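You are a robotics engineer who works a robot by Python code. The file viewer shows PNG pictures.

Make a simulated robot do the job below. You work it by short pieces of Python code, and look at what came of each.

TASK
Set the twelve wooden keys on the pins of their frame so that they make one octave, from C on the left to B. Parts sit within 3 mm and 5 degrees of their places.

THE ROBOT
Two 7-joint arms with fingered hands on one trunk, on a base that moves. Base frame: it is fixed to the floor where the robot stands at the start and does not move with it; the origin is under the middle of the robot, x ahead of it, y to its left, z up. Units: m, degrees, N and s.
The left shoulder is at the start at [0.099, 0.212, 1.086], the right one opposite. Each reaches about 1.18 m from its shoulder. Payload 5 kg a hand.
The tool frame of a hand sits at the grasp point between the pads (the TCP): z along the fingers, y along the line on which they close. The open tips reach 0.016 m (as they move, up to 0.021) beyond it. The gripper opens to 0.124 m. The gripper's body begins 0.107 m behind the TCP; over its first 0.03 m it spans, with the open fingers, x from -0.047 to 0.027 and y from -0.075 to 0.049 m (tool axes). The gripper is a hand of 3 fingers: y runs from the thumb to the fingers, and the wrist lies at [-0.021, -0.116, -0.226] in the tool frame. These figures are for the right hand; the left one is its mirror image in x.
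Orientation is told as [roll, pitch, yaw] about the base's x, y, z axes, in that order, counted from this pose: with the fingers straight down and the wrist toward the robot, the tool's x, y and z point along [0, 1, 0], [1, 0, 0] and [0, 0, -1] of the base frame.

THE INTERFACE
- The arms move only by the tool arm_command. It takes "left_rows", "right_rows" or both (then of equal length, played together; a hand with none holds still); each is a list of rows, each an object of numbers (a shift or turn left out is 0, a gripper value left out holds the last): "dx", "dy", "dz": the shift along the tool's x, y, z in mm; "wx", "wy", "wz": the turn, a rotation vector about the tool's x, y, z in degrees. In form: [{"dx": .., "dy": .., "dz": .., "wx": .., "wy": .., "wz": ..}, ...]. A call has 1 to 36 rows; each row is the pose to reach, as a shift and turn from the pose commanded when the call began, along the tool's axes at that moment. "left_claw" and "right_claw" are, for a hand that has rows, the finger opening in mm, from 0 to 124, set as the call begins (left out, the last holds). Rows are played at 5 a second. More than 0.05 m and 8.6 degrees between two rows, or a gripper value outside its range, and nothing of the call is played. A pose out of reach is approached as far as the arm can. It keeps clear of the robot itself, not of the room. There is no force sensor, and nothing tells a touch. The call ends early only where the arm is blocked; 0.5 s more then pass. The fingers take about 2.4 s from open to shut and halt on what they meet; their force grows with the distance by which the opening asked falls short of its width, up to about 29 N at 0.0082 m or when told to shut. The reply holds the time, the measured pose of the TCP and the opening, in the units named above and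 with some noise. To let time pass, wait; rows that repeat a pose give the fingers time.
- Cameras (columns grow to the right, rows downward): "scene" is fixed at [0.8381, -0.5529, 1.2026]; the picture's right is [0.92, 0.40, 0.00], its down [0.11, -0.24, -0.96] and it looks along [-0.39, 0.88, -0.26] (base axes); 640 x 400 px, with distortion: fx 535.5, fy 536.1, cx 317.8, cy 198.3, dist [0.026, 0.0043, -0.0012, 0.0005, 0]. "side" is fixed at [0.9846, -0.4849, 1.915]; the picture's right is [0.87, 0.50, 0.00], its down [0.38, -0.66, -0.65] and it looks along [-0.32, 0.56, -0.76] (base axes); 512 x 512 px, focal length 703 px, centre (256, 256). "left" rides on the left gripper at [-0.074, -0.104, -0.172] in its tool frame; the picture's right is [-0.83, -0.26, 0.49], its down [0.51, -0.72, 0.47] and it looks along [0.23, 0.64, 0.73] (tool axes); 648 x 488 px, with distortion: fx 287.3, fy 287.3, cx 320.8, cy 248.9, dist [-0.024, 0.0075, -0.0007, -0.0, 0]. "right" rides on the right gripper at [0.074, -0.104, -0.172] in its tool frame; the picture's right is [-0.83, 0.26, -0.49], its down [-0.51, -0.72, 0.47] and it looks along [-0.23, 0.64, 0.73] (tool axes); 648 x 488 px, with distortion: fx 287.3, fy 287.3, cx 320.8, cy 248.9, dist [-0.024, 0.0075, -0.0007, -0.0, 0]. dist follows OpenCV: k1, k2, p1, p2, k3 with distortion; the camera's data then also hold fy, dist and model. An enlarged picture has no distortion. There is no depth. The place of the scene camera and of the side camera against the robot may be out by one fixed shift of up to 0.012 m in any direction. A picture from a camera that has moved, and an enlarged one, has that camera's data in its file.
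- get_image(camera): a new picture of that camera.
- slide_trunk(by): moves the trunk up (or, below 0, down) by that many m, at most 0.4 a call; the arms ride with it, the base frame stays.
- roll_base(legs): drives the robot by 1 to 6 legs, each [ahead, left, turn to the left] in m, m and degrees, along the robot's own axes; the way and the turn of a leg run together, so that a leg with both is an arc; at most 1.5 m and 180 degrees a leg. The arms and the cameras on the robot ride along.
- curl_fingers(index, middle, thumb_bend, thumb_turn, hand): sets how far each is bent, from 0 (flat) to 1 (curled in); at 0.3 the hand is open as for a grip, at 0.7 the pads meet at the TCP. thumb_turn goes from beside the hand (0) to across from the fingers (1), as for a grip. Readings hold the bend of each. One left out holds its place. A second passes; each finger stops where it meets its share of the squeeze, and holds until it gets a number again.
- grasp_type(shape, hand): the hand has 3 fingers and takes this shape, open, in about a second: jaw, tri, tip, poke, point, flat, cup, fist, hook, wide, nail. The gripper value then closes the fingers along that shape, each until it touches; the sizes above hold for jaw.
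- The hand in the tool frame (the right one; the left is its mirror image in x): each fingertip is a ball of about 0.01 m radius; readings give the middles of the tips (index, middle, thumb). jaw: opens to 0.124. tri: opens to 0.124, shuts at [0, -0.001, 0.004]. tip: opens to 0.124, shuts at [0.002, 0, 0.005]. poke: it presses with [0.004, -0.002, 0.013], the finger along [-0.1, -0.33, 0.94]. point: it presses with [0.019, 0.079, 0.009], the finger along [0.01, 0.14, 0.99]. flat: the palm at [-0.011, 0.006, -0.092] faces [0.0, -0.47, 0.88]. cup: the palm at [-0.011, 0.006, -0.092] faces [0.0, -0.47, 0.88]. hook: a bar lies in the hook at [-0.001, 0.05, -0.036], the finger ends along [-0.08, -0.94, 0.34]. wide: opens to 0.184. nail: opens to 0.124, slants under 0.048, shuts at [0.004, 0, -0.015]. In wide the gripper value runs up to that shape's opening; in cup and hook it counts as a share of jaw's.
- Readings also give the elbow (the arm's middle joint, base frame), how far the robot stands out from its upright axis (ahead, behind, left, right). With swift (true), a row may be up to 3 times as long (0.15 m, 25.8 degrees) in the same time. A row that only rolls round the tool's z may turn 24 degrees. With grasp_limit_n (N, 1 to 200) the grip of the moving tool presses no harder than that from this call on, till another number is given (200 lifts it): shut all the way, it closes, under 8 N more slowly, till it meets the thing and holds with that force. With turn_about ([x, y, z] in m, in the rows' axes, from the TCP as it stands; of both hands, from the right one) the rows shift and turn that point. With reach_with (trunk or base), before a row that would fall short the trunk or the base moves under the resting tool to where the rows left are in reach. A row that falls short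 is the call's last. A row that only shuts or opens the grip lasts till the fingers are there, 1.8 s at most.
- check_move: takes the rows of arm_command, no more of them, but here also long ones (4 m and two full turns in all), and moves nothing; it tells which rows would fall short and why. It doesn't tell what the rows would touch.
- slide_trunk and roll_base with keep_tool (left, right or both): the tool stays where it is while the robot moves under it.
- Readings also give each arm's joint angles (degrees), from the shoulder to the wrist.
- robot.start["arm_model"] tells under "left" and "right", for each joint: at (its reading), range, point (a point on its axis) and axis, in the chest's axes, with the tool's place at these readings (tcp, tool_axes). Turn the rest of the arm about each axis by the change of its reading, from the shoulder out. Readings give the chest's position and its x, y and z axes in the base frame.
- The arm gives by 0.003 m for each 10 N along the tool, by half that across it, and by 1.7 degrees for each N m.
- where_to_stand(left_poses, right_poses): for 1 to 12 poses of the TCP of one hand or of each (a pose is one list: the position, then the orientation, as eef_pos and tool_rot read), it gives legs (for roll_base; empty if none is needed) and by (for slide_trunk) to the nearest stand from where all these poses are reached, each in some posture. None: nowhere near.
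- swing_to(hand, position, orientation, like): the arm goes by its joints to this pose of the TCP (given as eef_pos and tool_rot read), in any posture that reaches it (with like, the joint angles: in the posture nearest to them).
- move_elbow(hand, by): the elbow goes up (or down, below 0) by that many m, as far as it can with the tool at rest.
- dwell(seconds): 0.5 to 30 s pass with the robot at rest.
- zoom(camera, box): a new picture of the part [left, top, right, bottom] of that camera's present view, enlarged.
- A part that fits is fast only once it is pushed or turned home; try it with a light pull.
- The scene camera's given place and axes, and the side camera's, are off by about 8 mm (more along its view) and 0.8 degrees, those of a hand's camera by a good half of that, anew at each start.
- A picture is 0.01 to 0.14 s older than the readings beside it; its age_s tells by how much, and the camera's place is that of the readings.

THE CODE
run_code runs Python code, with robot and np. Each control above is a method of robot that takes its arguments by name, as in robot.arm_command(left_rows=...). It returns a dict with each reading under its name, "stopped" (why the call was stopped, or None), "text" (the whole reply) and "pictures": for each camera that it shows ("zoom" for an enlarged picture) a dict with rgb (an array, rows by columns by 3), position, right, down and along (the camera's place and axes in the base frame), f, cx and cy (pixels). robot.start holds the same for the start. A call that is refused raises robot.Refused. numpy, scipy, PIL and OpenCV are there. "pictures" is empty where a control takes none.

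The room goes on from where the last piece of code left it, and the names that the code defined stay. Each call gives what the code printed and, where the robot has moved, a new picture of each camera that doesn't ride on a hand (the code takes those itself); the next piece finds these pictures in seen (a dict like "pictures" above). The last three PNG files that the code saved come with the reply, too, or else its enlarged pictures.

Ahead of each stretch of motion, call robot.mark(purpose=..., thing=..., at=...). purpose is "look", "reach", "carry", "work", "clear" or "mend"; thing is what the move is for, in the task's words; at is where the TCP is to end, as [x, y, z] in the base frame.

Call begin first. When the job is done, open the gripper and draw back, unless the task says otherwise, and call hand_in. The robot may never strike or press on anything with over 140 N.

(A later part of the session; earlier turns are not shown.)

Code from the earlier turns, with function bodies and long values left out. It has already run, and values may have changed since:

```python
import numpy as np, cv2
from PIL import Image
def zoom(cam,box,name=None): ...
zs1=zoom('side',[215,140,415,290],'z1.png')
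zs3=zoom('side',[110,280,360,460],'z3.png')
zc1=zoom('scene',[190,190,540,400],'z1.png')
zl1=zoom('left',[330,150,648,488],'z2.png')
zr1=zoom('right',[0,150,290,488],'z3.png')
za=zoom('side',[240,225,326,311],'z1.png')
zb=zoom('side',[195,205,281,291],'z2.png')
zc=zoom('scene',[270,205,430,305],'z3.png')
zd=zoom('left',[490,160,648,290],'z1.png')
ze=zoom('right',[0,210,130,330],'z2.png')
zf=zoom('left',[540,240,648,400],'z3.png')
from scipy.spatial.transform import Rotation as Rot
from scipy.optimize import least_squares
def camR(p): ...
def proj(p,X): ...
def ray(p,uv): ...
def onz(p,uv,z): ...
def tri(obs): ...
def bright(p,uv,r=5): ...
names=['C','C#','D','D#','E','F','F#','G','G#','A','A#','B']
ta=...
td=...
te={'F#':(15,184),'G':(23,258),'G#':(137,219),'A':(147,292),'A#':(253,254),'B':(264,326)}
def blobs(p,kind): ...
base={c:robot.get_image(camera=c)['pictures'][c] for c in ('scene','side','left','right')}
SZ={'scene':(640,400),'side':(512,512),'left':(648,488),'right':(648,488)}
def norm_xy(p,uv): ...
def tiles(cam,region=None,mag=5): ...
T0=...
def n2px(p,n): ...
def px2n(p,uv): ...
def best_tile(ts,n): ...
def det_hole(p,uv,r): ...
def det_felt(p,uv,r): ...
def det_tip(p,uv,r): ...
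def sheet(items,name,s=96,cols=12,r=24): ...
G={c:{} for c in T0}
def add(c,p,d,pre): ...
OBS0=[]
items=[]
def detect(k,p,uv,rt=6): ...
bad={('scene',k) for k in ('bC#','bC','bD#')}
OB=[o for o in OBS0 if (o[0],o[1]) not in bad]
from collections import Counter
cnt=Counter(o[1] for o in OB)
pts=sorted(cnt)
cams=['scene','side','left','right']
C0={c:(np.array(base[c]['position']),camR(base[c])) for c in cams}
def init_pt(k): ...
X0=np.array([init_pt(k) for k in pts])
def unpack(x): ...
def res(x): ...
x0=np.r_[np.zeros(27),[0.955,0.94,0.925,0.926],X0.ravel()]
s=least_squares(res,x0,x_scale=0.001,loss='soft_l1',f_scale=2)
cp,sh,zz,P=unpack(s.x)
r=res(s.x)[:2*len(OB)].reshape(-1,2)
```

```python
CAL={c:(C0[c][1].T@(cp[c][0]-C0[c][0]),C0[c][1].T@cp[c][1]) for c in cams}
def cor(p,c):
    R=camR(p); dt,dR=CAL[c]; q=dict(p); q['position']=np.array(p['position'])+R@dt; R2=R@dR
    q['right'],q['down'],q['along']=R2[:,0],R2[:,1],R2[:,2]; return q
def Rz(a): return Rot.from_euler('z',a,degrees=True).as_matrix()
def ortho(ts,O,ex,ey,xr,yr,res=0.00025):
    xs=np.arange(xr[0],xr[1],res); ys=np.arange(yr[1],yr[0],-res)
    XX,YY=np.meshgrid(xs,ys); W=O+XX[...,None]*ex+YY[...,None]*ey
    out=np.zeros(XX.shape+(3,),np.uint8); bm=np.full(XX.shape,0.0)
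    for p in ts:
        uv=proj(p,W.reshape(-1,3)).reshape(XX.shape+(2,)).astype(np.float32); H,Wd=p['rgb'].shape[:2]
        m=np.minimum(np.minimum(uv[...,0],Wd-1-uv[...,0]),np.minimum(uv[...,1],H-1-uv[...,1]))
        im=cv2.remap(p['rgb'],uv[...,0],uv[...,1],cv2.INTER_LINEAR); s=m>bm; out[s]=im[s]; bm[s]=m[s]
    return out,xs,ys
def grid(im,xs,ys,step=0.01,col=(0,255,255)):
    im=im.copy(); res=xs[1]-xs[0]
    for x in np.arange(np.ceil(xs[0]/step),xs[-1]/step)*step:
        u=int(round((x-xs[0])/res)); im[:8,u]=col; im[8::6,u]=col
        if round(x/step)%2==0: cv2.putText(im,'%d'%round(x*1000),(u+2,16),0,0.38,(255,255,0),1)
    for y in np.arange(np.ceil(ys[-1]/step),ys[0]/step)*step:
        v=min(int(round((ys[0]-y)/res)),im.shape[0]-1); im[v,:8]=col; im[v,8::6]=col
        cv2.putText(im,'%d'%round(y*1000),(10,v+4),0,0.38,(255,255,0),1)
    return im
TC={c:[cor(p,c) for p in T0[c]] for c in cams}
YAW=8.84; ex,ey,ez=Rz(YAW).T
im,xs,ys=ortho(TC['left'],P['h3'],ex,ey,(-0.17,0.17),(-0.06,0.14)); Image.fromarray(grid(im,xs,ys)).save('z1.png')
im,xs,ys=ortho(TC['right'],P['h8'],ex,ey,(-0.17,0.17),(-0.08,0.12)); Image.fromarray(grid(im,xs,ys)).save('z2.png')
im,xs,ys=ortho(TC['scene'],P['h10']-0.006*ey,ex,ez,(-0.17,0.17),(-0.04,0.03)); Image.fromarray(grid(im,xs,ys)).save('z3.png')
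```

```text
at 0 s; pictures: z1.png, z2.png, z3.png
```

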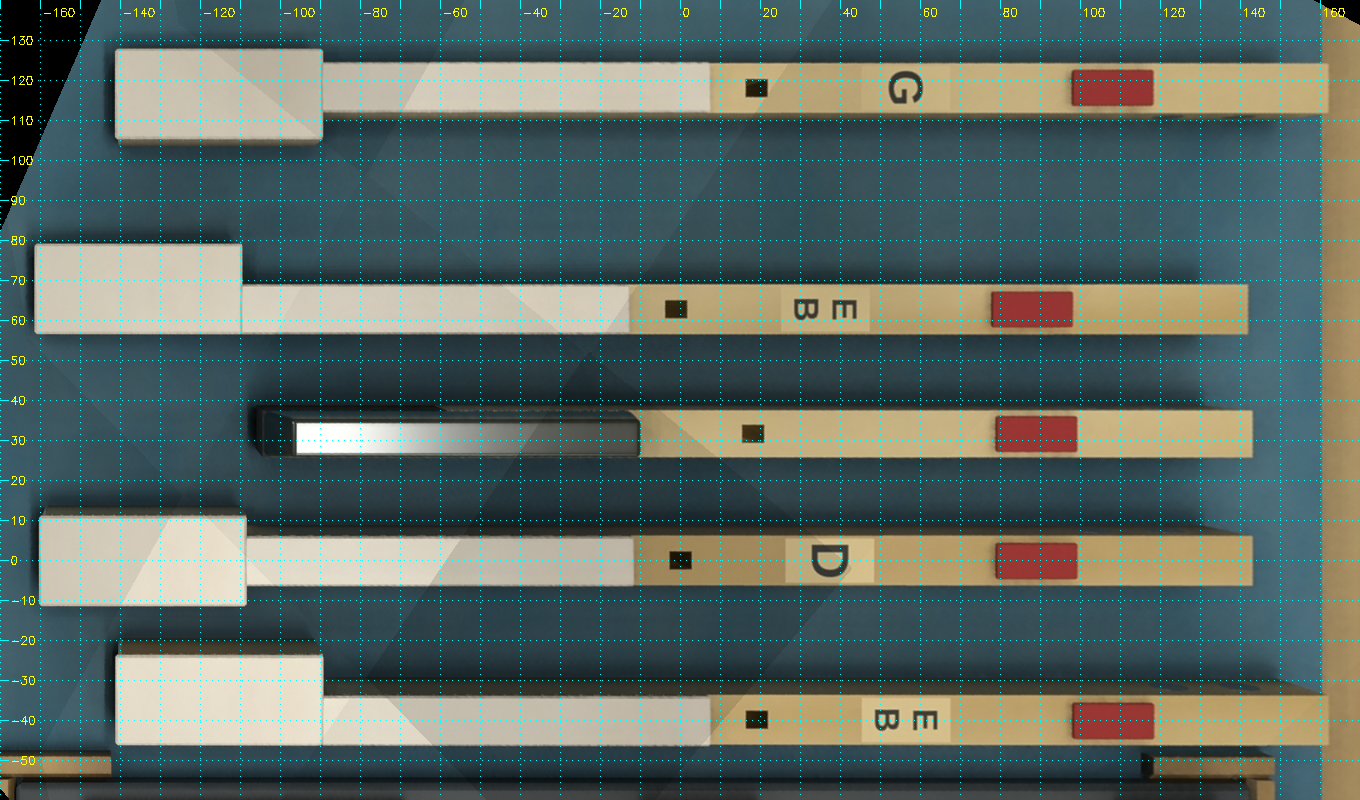

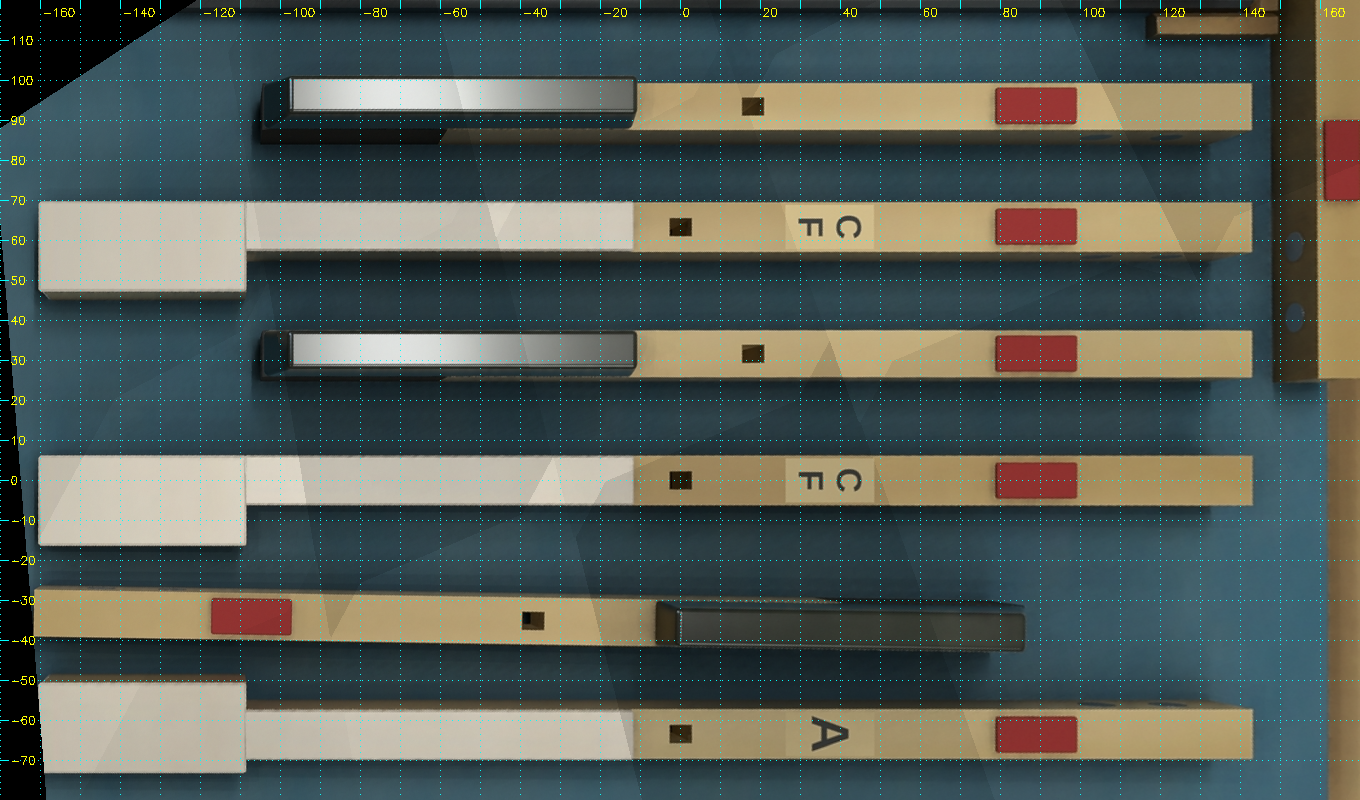

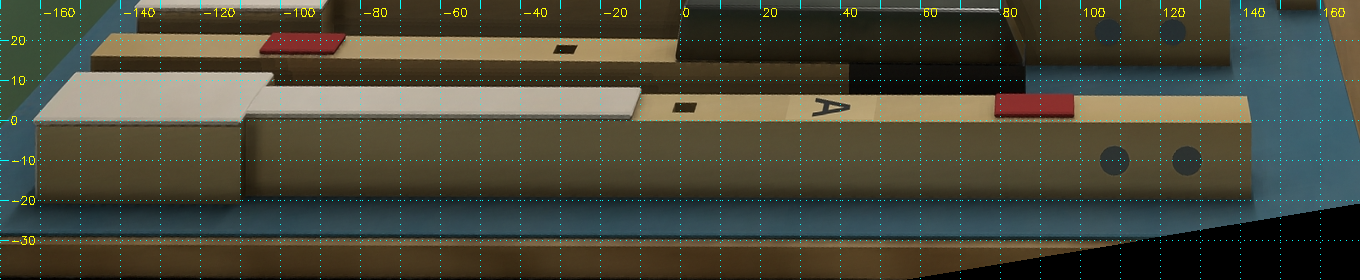

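```python
O=np.r_[P['bB'][:2],0.9]
im,xs,ys=ortho(TC['scene'],O,ex,ez,(-0.17,0.17),(-0.025,0.06)); a=grid(im,xs,ys)
im,xs,ys=ortho(TC['side'],O,ex,ez,(-0.17,0.17),(-0.025,0.06)); b=grid(im,xs,ys)
Image.fromarray(np.vstack([a,b])).save('z1.png')
O=np.r_[P['fB'][:2],0.9]
im,xs,ys=ortho(TC['scene'],O,ex,ez,(-0.03,0.03),(-0.01,0.03),0.0001); a=grid(im,xs,ys,0.005)
O=np.r_[P['bB'][:2],0.9]
im,xs,ys=ortho(TC['scene'],O,ex,ez,(-0.03,0.03),(0.008,0.048),0.0001); b=grid(im,xs,ys,0.005)
Image.fromarray(np.hstack([a[:400],b[:400]])).save('z2.png')
its=[]
for c,k in [('right','h9'),('right','h8'),('right','h10'),('right','h6'),('left','h1'),('left','h2'),('left','h0'),('left','h3')]:
    m,p,uv=best_tile(T0[c],[o[2] for o in OBS0 if o[:2]==(c,k)][0]); q=dict(p); q['rgb']=(255*(p['rgb']/255.)**0.5).astype(np.uint8); its.append((k,q,uv))
sheet(its,'z3.png',s=256,cols=4,r=20)
Fo=np.r_[P['bC'][:2],0]
for n in names: print(n,((P['b'+n]-Fo)@Rz(YAW)*1000).round(2),((P['f'+n]-Fo)@Rz(YAW)*1000).round(2))
```

```text
C [  0.     0.   944.14] [-133.72   -5.01  922.93]
C# [ 18.07 -14.59 944.04] [-80.47 -14.52 922.9 ]
D [  0.02 -28.85 944.04] [-133.79  -28.78  922.91]
D# [ 18.13 -43.06 944.06] [-80.45 -42.97 922.92]
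E [  0.04 -57.64 944.01] [-133.8   -52.47  922.88]
F [  0.03 -71.22 944.  ] [-133.87  -76.13  922.77]
F# [ 18.14 -84.69 944.02] [-80.46 -84.64 922.89]
G [  0.07 -98.3  943.99] [-133.82  -99.72  922.89]
G# [  18.17 -111.89  944.02] [ -80.39 -111.8   922.9 ]
A [   0.06 -125.42  944.  ] [-134.   -122.66  922.89]
A# [  18.16 -138.98  944.05] [ -80.44 -138.96  922.89]
B [   0.03 -152.49  944.05] [-133.79 -147.05  922.89]
at 0 s; pictures: z1.png, z2.png, z3.png
```

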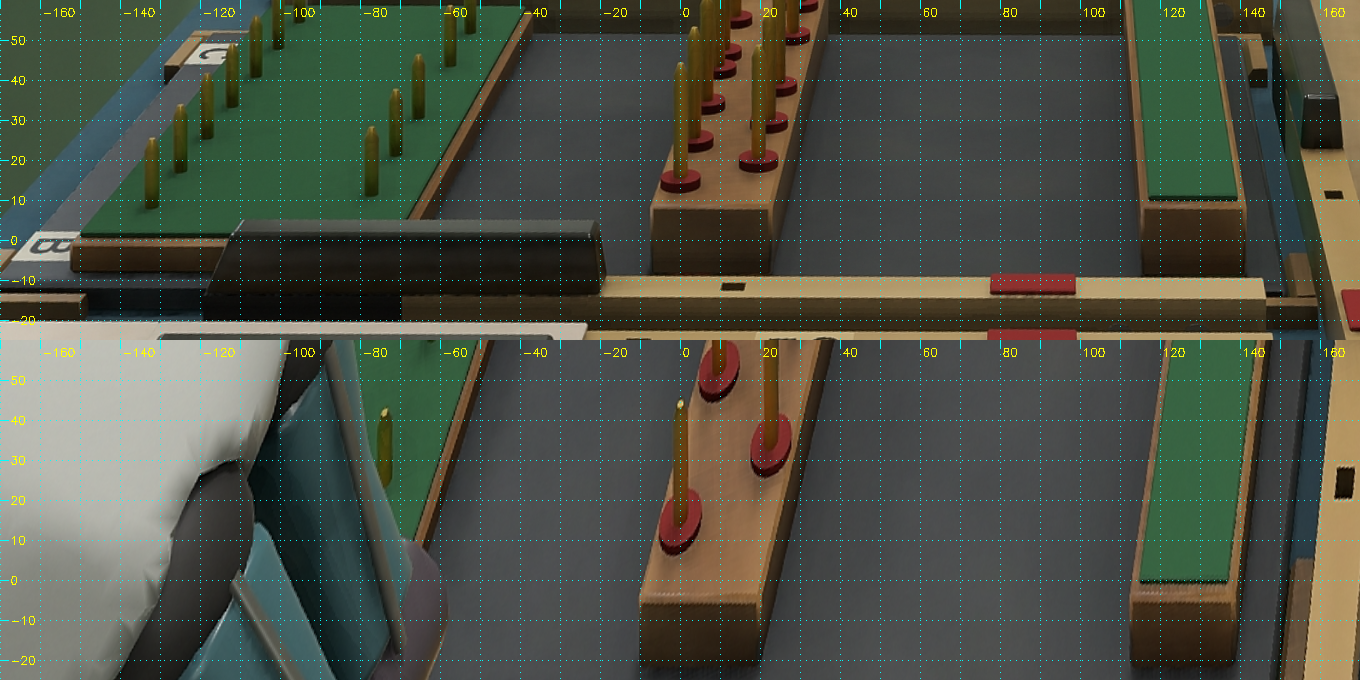

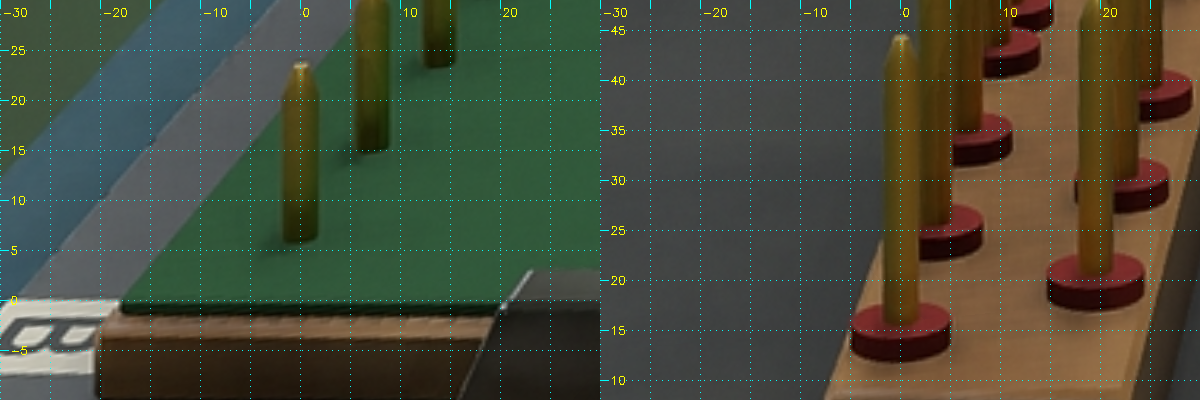

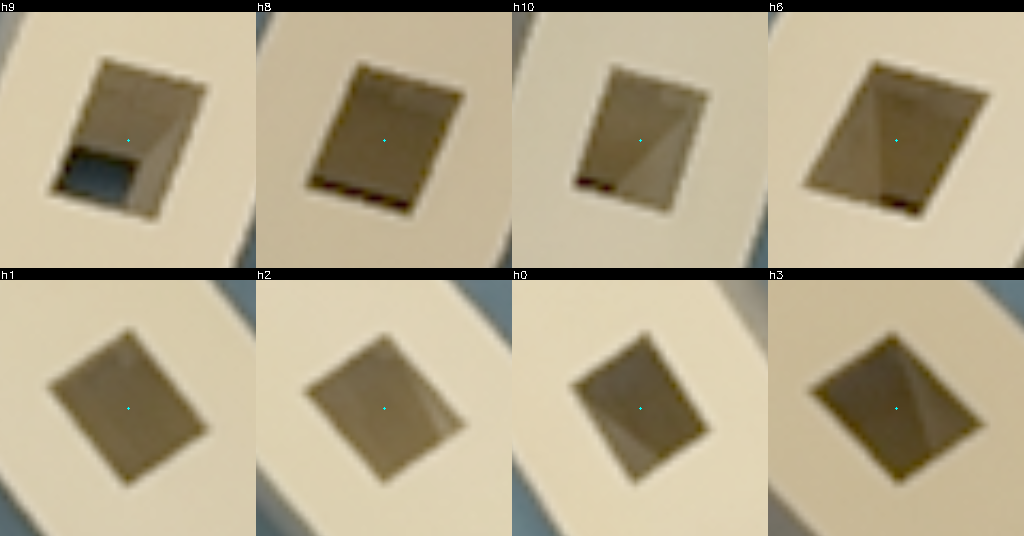

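```python
R0=np.array([[0,1,0],[1,0,0],[0,0,-1]],float).T
def toolR(rpy): return Rot.from_euler('xyz',rpy,degrees=True).as_matrix()@R0
st=robot.start
def tips_world(r,h): return np.array(r[h+'_eef_pos'])+np.array(r[h+'_fingertips'])@toolR(r[h+'_tool_rot']).T
def draw_balls(p,Xs,rad=0.01):
    im=p['rgb'].copy(); im=(255*(im/255.)**0.7).astype(np.uint8)
    for X in Xs:
        d=X-p['position']; d/=np.linalg.norm(d); a=np.cross(d,[0.3,0.2,1]);a/=np.linalg.norm(a);b=np.cross(d,a)
        uv=proj(p,np.array([X+rad*(a*np.cos(t)+b*np.sin(t)) for t in np.linspace(0,6.283,24)]))
        for u in uv: cv2.circle(im,(int(round(u[0])),int(round(u[1]))),1,(255,255,0),-1)
    return im
Tr,Tl=tips_world(st,'right'),tips_world(st,'left')
p=cor(zoom('scene',[235,0,475,130]),'scene'); Image.fromarray(draw_balls(p,np.r_[Tr,Tl])).resize((1280,800)).save('z1.png')
p=cor(zoom('side',[120,230,260,370]),'side'); a=draw_balls(p,Tr)
p=cor(zoom('side',[270,0,390,120]),'side'); b=draw_balls(p,Tl); Image.fromarray(np.hstack([a,b])).save('z2.png')
p=cor(zoom('right',[250,190,480,460]),'right'); a=draw_balls(p,Tr)
p=cor(zoom('left',[170,190,400,460]),'left'); b=draw_balls(p,Tl); Image.fromarray(np.hstack([a,b])).save('z3.png')
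```

```text
at 0 s; pictures: z1.png, z2.png, z3.png
```

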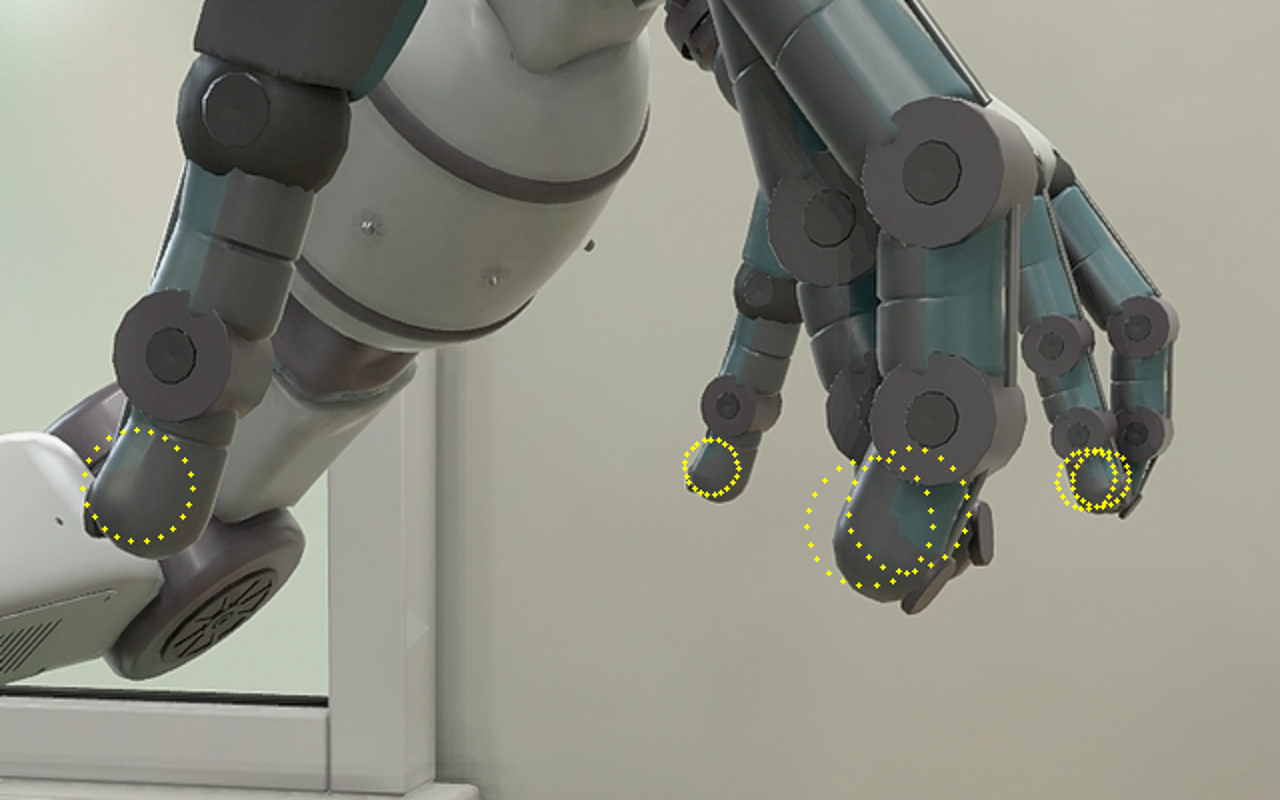

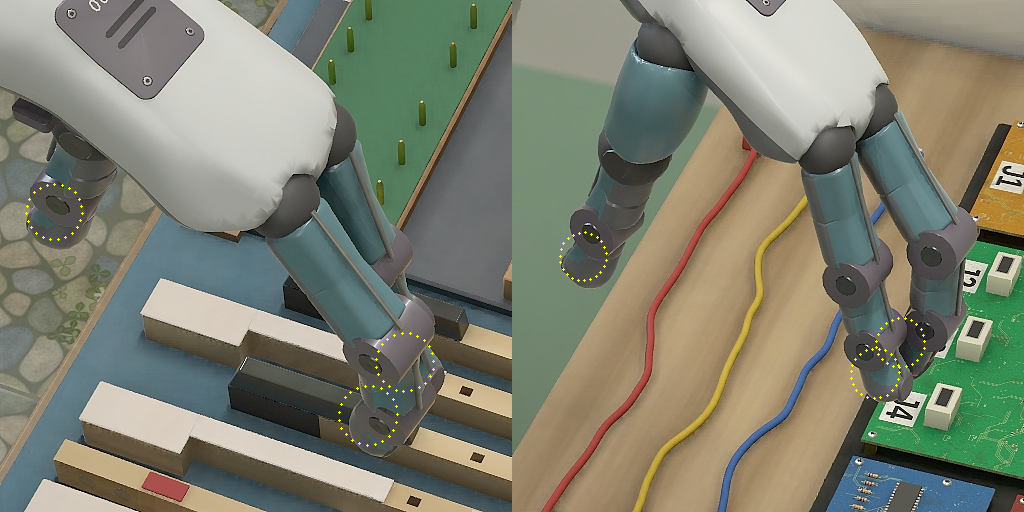

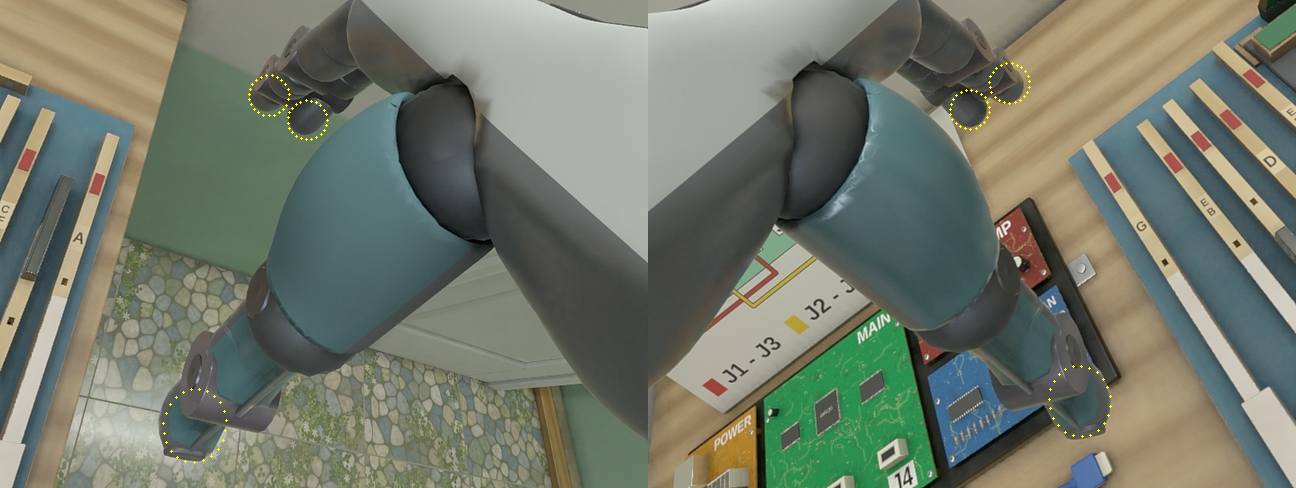

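```python
def Ryaw(y): return Rz(y)@R0
CMD={h:[np.array(st[h+'_eef_pos']),Ryaw(0)] for h in ('left','right')}
def row_of(P0,Rr,P1,R1):
    d=Rr.T@(P1-P0)*1000; w=Rot.from_matrix(Rr.T@R1).as_rotvec(degrees=True)
    return dict(dx=float(d[0]),dy=float(d[1]),dz=float(d[2]),wx=float(w[0]),wy=float(w[1]),wz=float(w[2]))
def rpy(R): return Rot.from_matrix(R@R0.T).as_euler('xyz',degrees=True)
def chk(h,poses):
    rows=[row_of(*CMD[h],p,R) for p,R in poses]
    r=robot.check_move(**{h+'_rows':rows}); return r['text']
def gp(i,s,z=0.907):
    d=P['r%d'%i]-P['h%d'%i]; d[2]=0; d/=np.linalg.norm(d); X=P['h%d'%i]+s*d; X[2]=z; return X
YL,YR=YAW-90,YAW+90
plc=lambda n,s=0.09,z=0.955: np.r_[(P['b'+n]+s*ex)[:2],z]
print('L',chk('left',[(gp(0,0.09,0.96),Ryaw(YL)),(gp(0,0.09),Ryaw(YL)),(plc('G'),Ryaw(YL)),(gp(4,0.09),Ryaw(YL)),(plc('B'),Ryaw(YL)),(gp(10,0.09),Ryaw(YL))]))
print('R',chk('right',[(gp(10,0.09,0.96),Ryaw(YR)),(gp(10,0.09),Ryaw(YR)),(plc('A'),Ryaw(YR)),(plc('C'),Ryaw(YR)),(gp(0,0.09),Ryaw(YR))]))
print('R9',chk('right',[(gp(9,0.09,0.96),Ryaw(YL)),(gp(9,0.09),Ryaw(YL)),(gp(9,0.0,1.0),Ryaw(YAW)),(plc('A#'),Ryaw(YR))]))
print('L9',chk('left',[(gp(9,0.09,0.96),Ryaw(YR)),(gp(9,0.09),Ryaw(YR)),(gp(9,0.0,1.0),Ryaw(YAW)),(plc('A#'),Ryaw(YL))]))
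print('R11',chk('right',[(gp(11,0.09,0.96),Ryaw(YAW)),(gp(11,0.09),Ryaw(YAW)),(plc('A#'),Ryaw(YR))]))
```

```text
L every row is in reach
left fingertips at the last pose, as now bent (base frame): [[0.751, -0.106, 0.903], [0.775, -0.102, 0.902], [0.738, 0.037, 0.904]]
R every row is in reach
right fingertips at the last pose, as now bent (base frame): [[0.663, 0.58, 0.903], [0.687, 0.585, 0.902], [0.694, 0.44, 0.905]]
R9 every row is in reach
right fingertips at the last pose, as now bent (base frame): [[0.713, 0.251, 0.951], [0.738, 0.256, 0.95], [0.744, 0.111, 0.953]]
L9 left hand would fall short: row 1, 2, 3 (row 1: joint 2, 6 at its end (1 is at the shoulder); short by 0.155 m and 27.0 degrees; another posture of the arm reaches the last pose; with reach_with the robot looks for a place from which the rows are in reach)
left fingertips at the last pose, as now bent (base frame): [[0.736, 0.109, 0.95], [0.76, 0.113, 0.949], [0.722, 0.252, 0.952]]
R11 every row is in reach
right fingertips at the last pose, as now bent (base frame): [[0.713, 0.251, 0.951], [0.738, 0.256, 0.95], [0.744, 0.111, 0.953]]
at 0 s; pictures: scene, side
```

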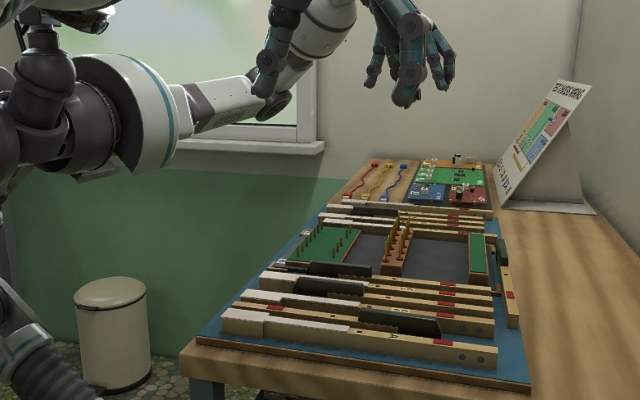

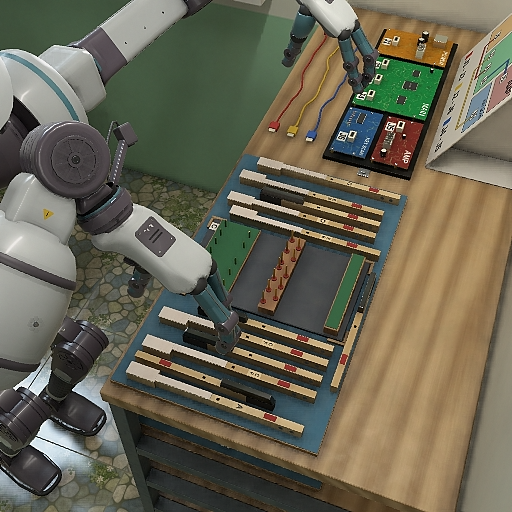

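```python
S={c:cor(base[c],c) for c in cams}
for uv in [(499,204),(597,214)]: print('card foot scene',onz(S['scene'],uv,0.88))
print('card foot side',onz(S['side'],(427,165),0.88),onz(S['side'],(511,185),0.88))
a=cor(zoom('scene',[470,60,640,230]),'scene'); b=cor(zoom('side',[380,0,512,200]),'side')
Image.fromarray(np.vstack([a['rgb'],np.pad(b['rgb'],((0,0),(0,a['rgb'].shape[1]-512),(0,0)))])).save('z1.png')
print(a['rgb'].shape)
O=np.r_[P['bC'][:2],0.895]
ims=[]
for c in ('side','left','right'):
    im,xs,ys=ortho(TC[c],O,ex,ey,(0.0,0.19),(-0.2,0.06),0.0004); ims.append(grid(im,xs,ys))
Image.fromarray(np.hstack(ims)).save('z2.png')
```

```text
card foot scene [0.731  0.6874 0.88  ]
card foot scene [0.9263 0.6842 0.88  ]
card foot side [0.7399 0.6647 0.88  ] [0.9142 0.6947 0.88  ]
(397, 640, 3)
at 0 s; pictures: z1.png, z2.png
```

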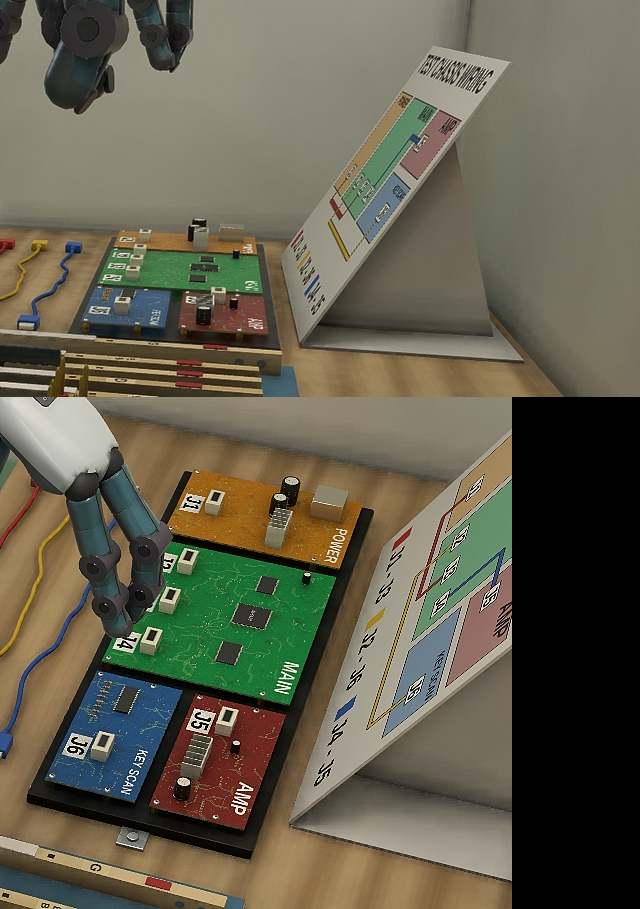

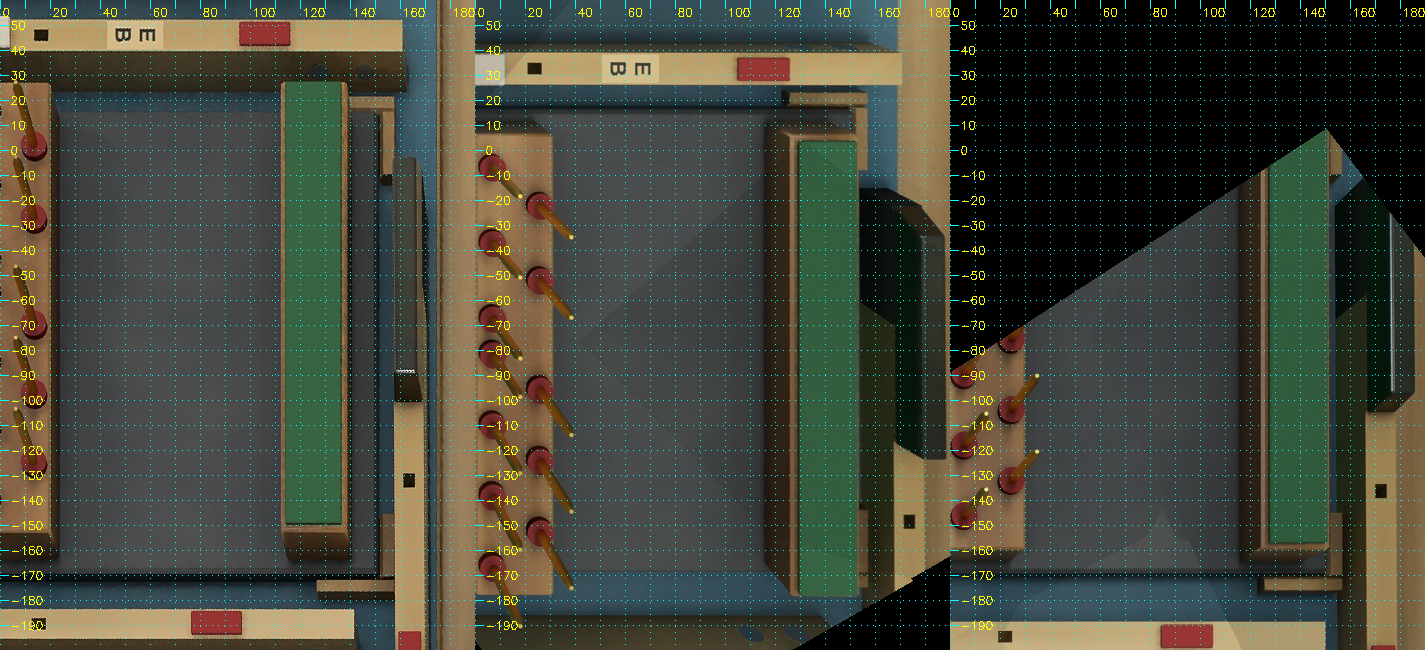

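```python
from scipy.spatial.transform import Slerp
LOG=[]
def plan(h,wps,v=0.04,w=7.5,blend=0.03,nmin=1,acc=2.5):
    """rounded path from the commanded pose through wps; returns list of (p,R) one per row"""
    Ps=[CMD[h][0]]+[np.array(p,float) for p,R in wps]; Rs=[CMD[h][1]]+[R for p,R in wps]
    # dense polyline with quadratic corner blends
    seg=[]; n=len(Ps)
    L=[max(np.linalg.norm(Ps[i+1]-Ps[i]),1e-6) for i in range(n-1)]
    us=[0.0]; pp=[Ps[0]]
    def lin(u):
        i=min(int(u),n-2); return Ps[i]+(u-i)*(Ps[i+1]-Ps[i])
    cur=0.0
    for i in range(1,n):
        if i<n-1:
            b=blend[i-1] if hasattr(blend,'__len__') else blend
            a0=i-min(b/L[i-1],0.5); a1=i+min(b/L[i],0.5)
        else: a0=a1=i
        for u in np.linspace(cur,a0,40)[1:]: us.append(u);pp.append(lin(u))
        if a1>a0:
            for t in np.linspace(0,1,30)[1:]:
                us.append((1-t)**2*a0+2*t*(1-t)*i+t*t*a1); pp.append((1-t)**2*lin(a0)+2*t*(1-t)*Ps[i]+t*t*lin(a1))
        cur=a1
    us=np.clip(np.array(us),0,n-1);pp=np.array(pp); sl=Slerp(np.arange(n),Rot.from_matrix(np.array(Rs))); rr=sl(us)
    c=np.maximum(np.linalg.norm(np.diff(pp,axis=0),axis=1)/v,np.degrees((rr[:-1].inv()*rr[1:]).magnitude())/w)+1e-9
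    c=np.r_[0,np.cumsum(c)]; T=c[-1]
    if T>acc: tt=T+acc; ta=acc
    else: ta=np.sqrt(T*acc); tt=2*ta
    N=max(int(np.ceil(tt)),nmin); out=[]
    for k in range(1,N+1):
        t=k/N*tt; a=1/acc
        d=0.5*a*t*t if t<ta else (T-0.5*a*(tt-t)**2 if t>tt-ta else 0.5*a*ta*ta+(t-ta)*a*ta)
        u=np.interp(d,c,us); out.append((np.array([np.interp(d,c,pp[:,j]) for j in range(3)]),sl([u]).as_matrix()[0]))
    out[-1]=(Ps[-1],Rs[-1]); return out
LAST={'r':st}
def play(paths,claws={},**kw):
    N=max(len(p) for p in paths.values()); args={}
    for h,p in paths.items():
        p=p+[p[-1]]*(N-len(p)); args[h+'_rows']=[row_of(*CMD[h],*q) for q in p]
        if h in claws: args[h+'_claw']=claws[h]
    r=robot.arm_command(**args,**kw); LAST['r']=r
    for h,p in paths.items():
        CMD[h]=[p[-1][0].copy(),p[-1][1].copy()]
        e=np.array(r[h+'_eef_pos'])-CMD[h][0]; er=Rot.from_matrix(toolR(r[h+'_tool_rot'])@CMD[h][1].T).as_rotvec(degrees=True)
        LOG.append((h,CMD[h][0].copy(),CMD[h][1].copy(),r[h+'_eef_pos'],r[h+'_tool_rot']))
        print(h,'t',r['time_s'],'rows',N,'pos',r[h+'_eef_pos'],'err mm',(e*1000).round(1),'deg',er.round(2),'w',r[h+'_gripper_width'])
    if r['stopped']: print('STOPPED',r['stopped'],r['text'])
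    return r
def hold(h,n=1): return [(CMD[h][0].copy(),CMD[h][1].copy())]*n
tgt=gp(0,0.085,0.955)
pl=plan('left',[(tgt,Ryaw(YL))]); print(len(pl))
robot.mark(purpose='reach',thing='G key',at=[float(x) for x in tgt])
r=play({'left':pl,'right':hold('right')},{'left':30,'right':20})
print(r['text']); print(r['pictures'].keys())
p=cor(zoom('scene',[270,0,430,125]),'scene'); Image.fromarray(draw_balls(p,tips_world(r,'right'))).resize((1280,800)).save('z1.png')
Image.fromarray(robot.get_image(camera='left')['pictures']['left']['rgb']).save('z2.png')
```

```text
14
left t 3.2 rows 14 pos [0.6773, 0.5102, 0.9534] err mm [ 0.1  0.7 -1.6] deg [-0.13  0.18 -0.14] w 0.0312
right t 3.2 rows 14 pos [0.6324, -0.0787, 1.1712] err mm [-0.1  0.   0.1] deg [0. 0. 0.] w 0.0207
time_s: 3.2
left_eef_pos: [0.6773, 0.5102, 0.9534]
left_tool_rot: [-0.2, -0.1, -81.3]
left_gripper_width: 0.0312
left_shape: jaw
left_bend: [0.6, 0.6, 0.6, 1.0]
left_fingertips: [[-0.0077, 0.025, 0.0051], [0.0149, 0.0248, 0.0038], [0.0003, -0.0269, 0.0028]]
left_joint angles: [-0.7, 112.1, 29.8, 86.0, 145.3, -74.7, -81.7]
left_elbow: [0.2412, 0.6477, 1.2232]
right_eef_pos: [0.6324, -0.0787, 1.1712]
right_tool_rot: [0.0, 0.0, 0.0]
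right_gripper_width: 0.0207
right_shape: jaw
right_bend: [0.64, 0.64, 0.63, 1.0]
right_fingertips: [[0.0086, 0.0186, 0.0052], [-0.0147, 0.0201, 0.0046], [0.0005, -0.0209, 0.0034]]
right_joint angles: [133.2, 36.2, -54.4, 118.5, 75.4, -115.2, 71.5]
right_elbow: [0.4962, -0.4712, 1.1539]
left joints allow a turn about the tool's z of: [110.0, -240.0]
right joints allow a turn about the tool's z of: [60.0, -180.0]
trunk travel left (down, up): [-0.275, 0.288]
robot x, y, heading: [-0.0017, -0.0005, -0.1]
stands out: [0.729, 0.297, 0.76, 0.562]
chest position: [0.0831, 0.0001, 1.0968]
chest axes: [[0.8074, 0.0, -0.59], [0.0, 1.0, 0.0], [0.59, 0.0, 0.8074]]
dict_keys([])
at 3 s; pictures: scene, side, z1.png, z2.png
```

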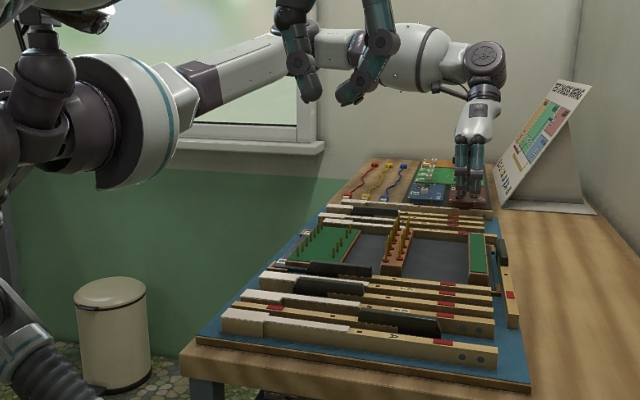

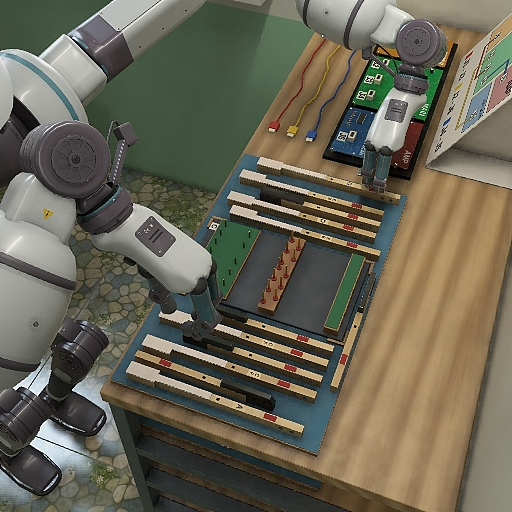

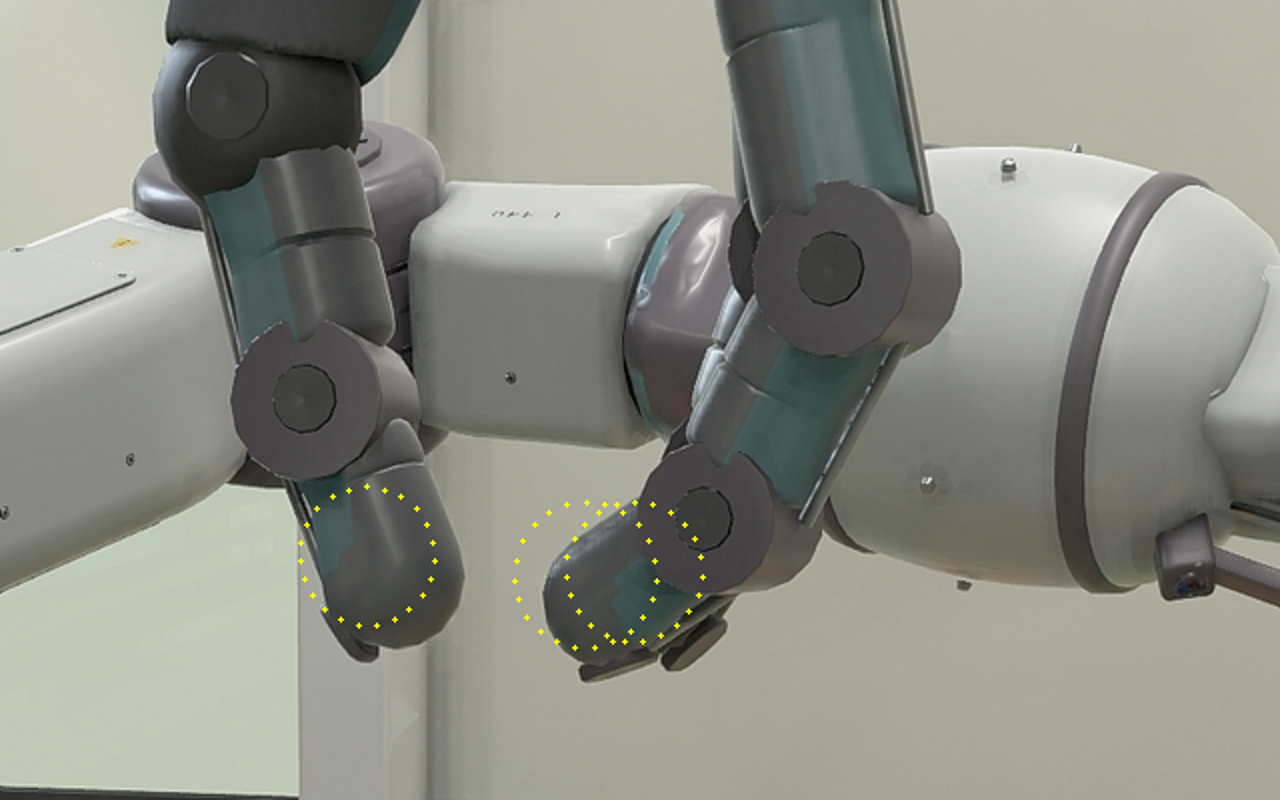

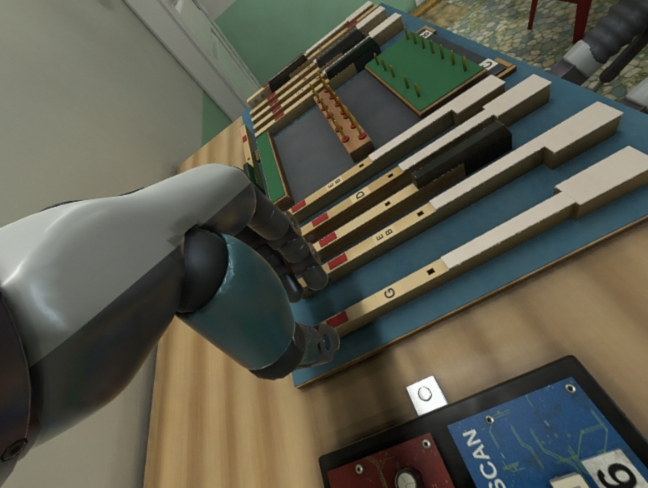

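```python
import os
def shoot(cam,Xs,mag=5,margin=0.12,pose=None):
    """enlarged pictures that cover the world points Xs; returns tiles (nominal poses)"""
    b=robot.get_image(camera=cam)['pictures'][cam]; q=cor(b,cam) if pose is None else dict(b,**pose)
    W,H=SZ[cam]; w,h=W/mag,H/mag
    Xs=np.atleast_2d(Xs); dep=(Xs-q['position'])@q['along']; uv=proj(q,Xs)
    todo=[u for u,d in zip(uv,dep) if d>0.05 and 3<u[0]<W-3 and 3<u[1]<H-3]; ts=[]
    while todo:
        A=np.array(todo); u0=A[np.argmin(A[:,0])]
        c=A[A[:,0]<=u0[0]+w*(1-2*margin)]; hh=h*(1-2*margin)
        best=max(((np.sum((c[:,1]>=y)&(c[:,1]<=y+hh)),y) for y in c[:,1] if y<=u0[1]<=y+hh))
        s=c[(c[:,1]>=best[1])&(c[:,1]<=best[1]+hh)]; m=(s.min(0)+s.max(0))/2
        x0=float(np.clip(m[0]-w/2,0,W-w)); y0=float(np.clip(m[1]-h/2,0,H-h))
        ts.append(robot.zoom(camera=cam,box=[x0,y0,x0+w,y0+h])['pictures']['zoom'])
        todo=[u for u in todo if not any((u==v).all() for v in s)]
    return b,ts
def w2n(q,X):
    c=(X-q['position'])@camR(q); return c[:2]/c[2]
def find(cam,keys,PP,b,ts,rt=14,pose=None):
    q=cor(b,cam) if pose is None else dict(b,**pose); out=[];items=[]
    for k in keys:
        m,p,uv=best_tile(ts,w2n(q,PP[k]))
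        if m<10: continue
        try: d=detect(k,p,uv,rt)
        except Exception as e: d=None
        if d is None: continue
        out.append((k,px2n(p,d),p['f'],d-uv)); items.append((k,p,d))
    return out,items
ks=[k for k in pts if k[0] in 'bf']+['h%d'%i for i in range(5)]+['r1','r2','r3','r4']
b1,ts1=shoot('left',np.array([P[k] for k in ks]))
o1,items=find('left',ks,P,b1,ts1)
print(len(ts1)); print([(o[0],o[3].round(1)) for o in o1]); sheet(items,'z1.png')
```

```text
5
[('bA', array([-3.3, -4.9])), ('bA#', array([-6.7, -5.8])), ('bB', array([-2.8, -4.6])), ('bC', array([-7.3, -7.1])), ('bC#', array([-7.4, -7.7])), ('bD', array([-6.9, -7.3])), ('bD#', array([-5.9, -7. ])), ('bE', array([-4.7, -5.5])), ('bF', array([-5.9, -7.2])), ('bF#', array([-4.6, -6.3])), ('bG', array([-4.2, -5.6])), ('bG#', array([  3. , -10.3])), ('fA', array([-8., -3.])), ('fA#', array([-4.2, -3.6])), ('fB', array([-5.7, -3. ])), ('fC', array([-9.7, -2.6])), ('fC#', array([-7.8, -4.4])), ('fD', array([-8.9, -2.9])), ('fD#', array([-7.1, -4.6])), ('fE', array([-8.5, -4.1])), ('fF', array([-7.8, -3.5])), ('fF#', array([-5.8, -4.3])), ('fG', array([ 12.7, -12.2])), ('fG#', array([-5.1, -4.3])), ('h2', array([-10.6, -11.6])), ('h3', array([-10.2, -10.4])), ('h4', array([-8.2, -9.5])), ('r1', array([ -8.4, -14.4])), ('r2', array([ -7.7, -12.8])), ('r3', array([ -6.9, -11.4])), ('r4', array([ -5.4, -10.3]))]
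at 3 s; pictures: z1.png
```

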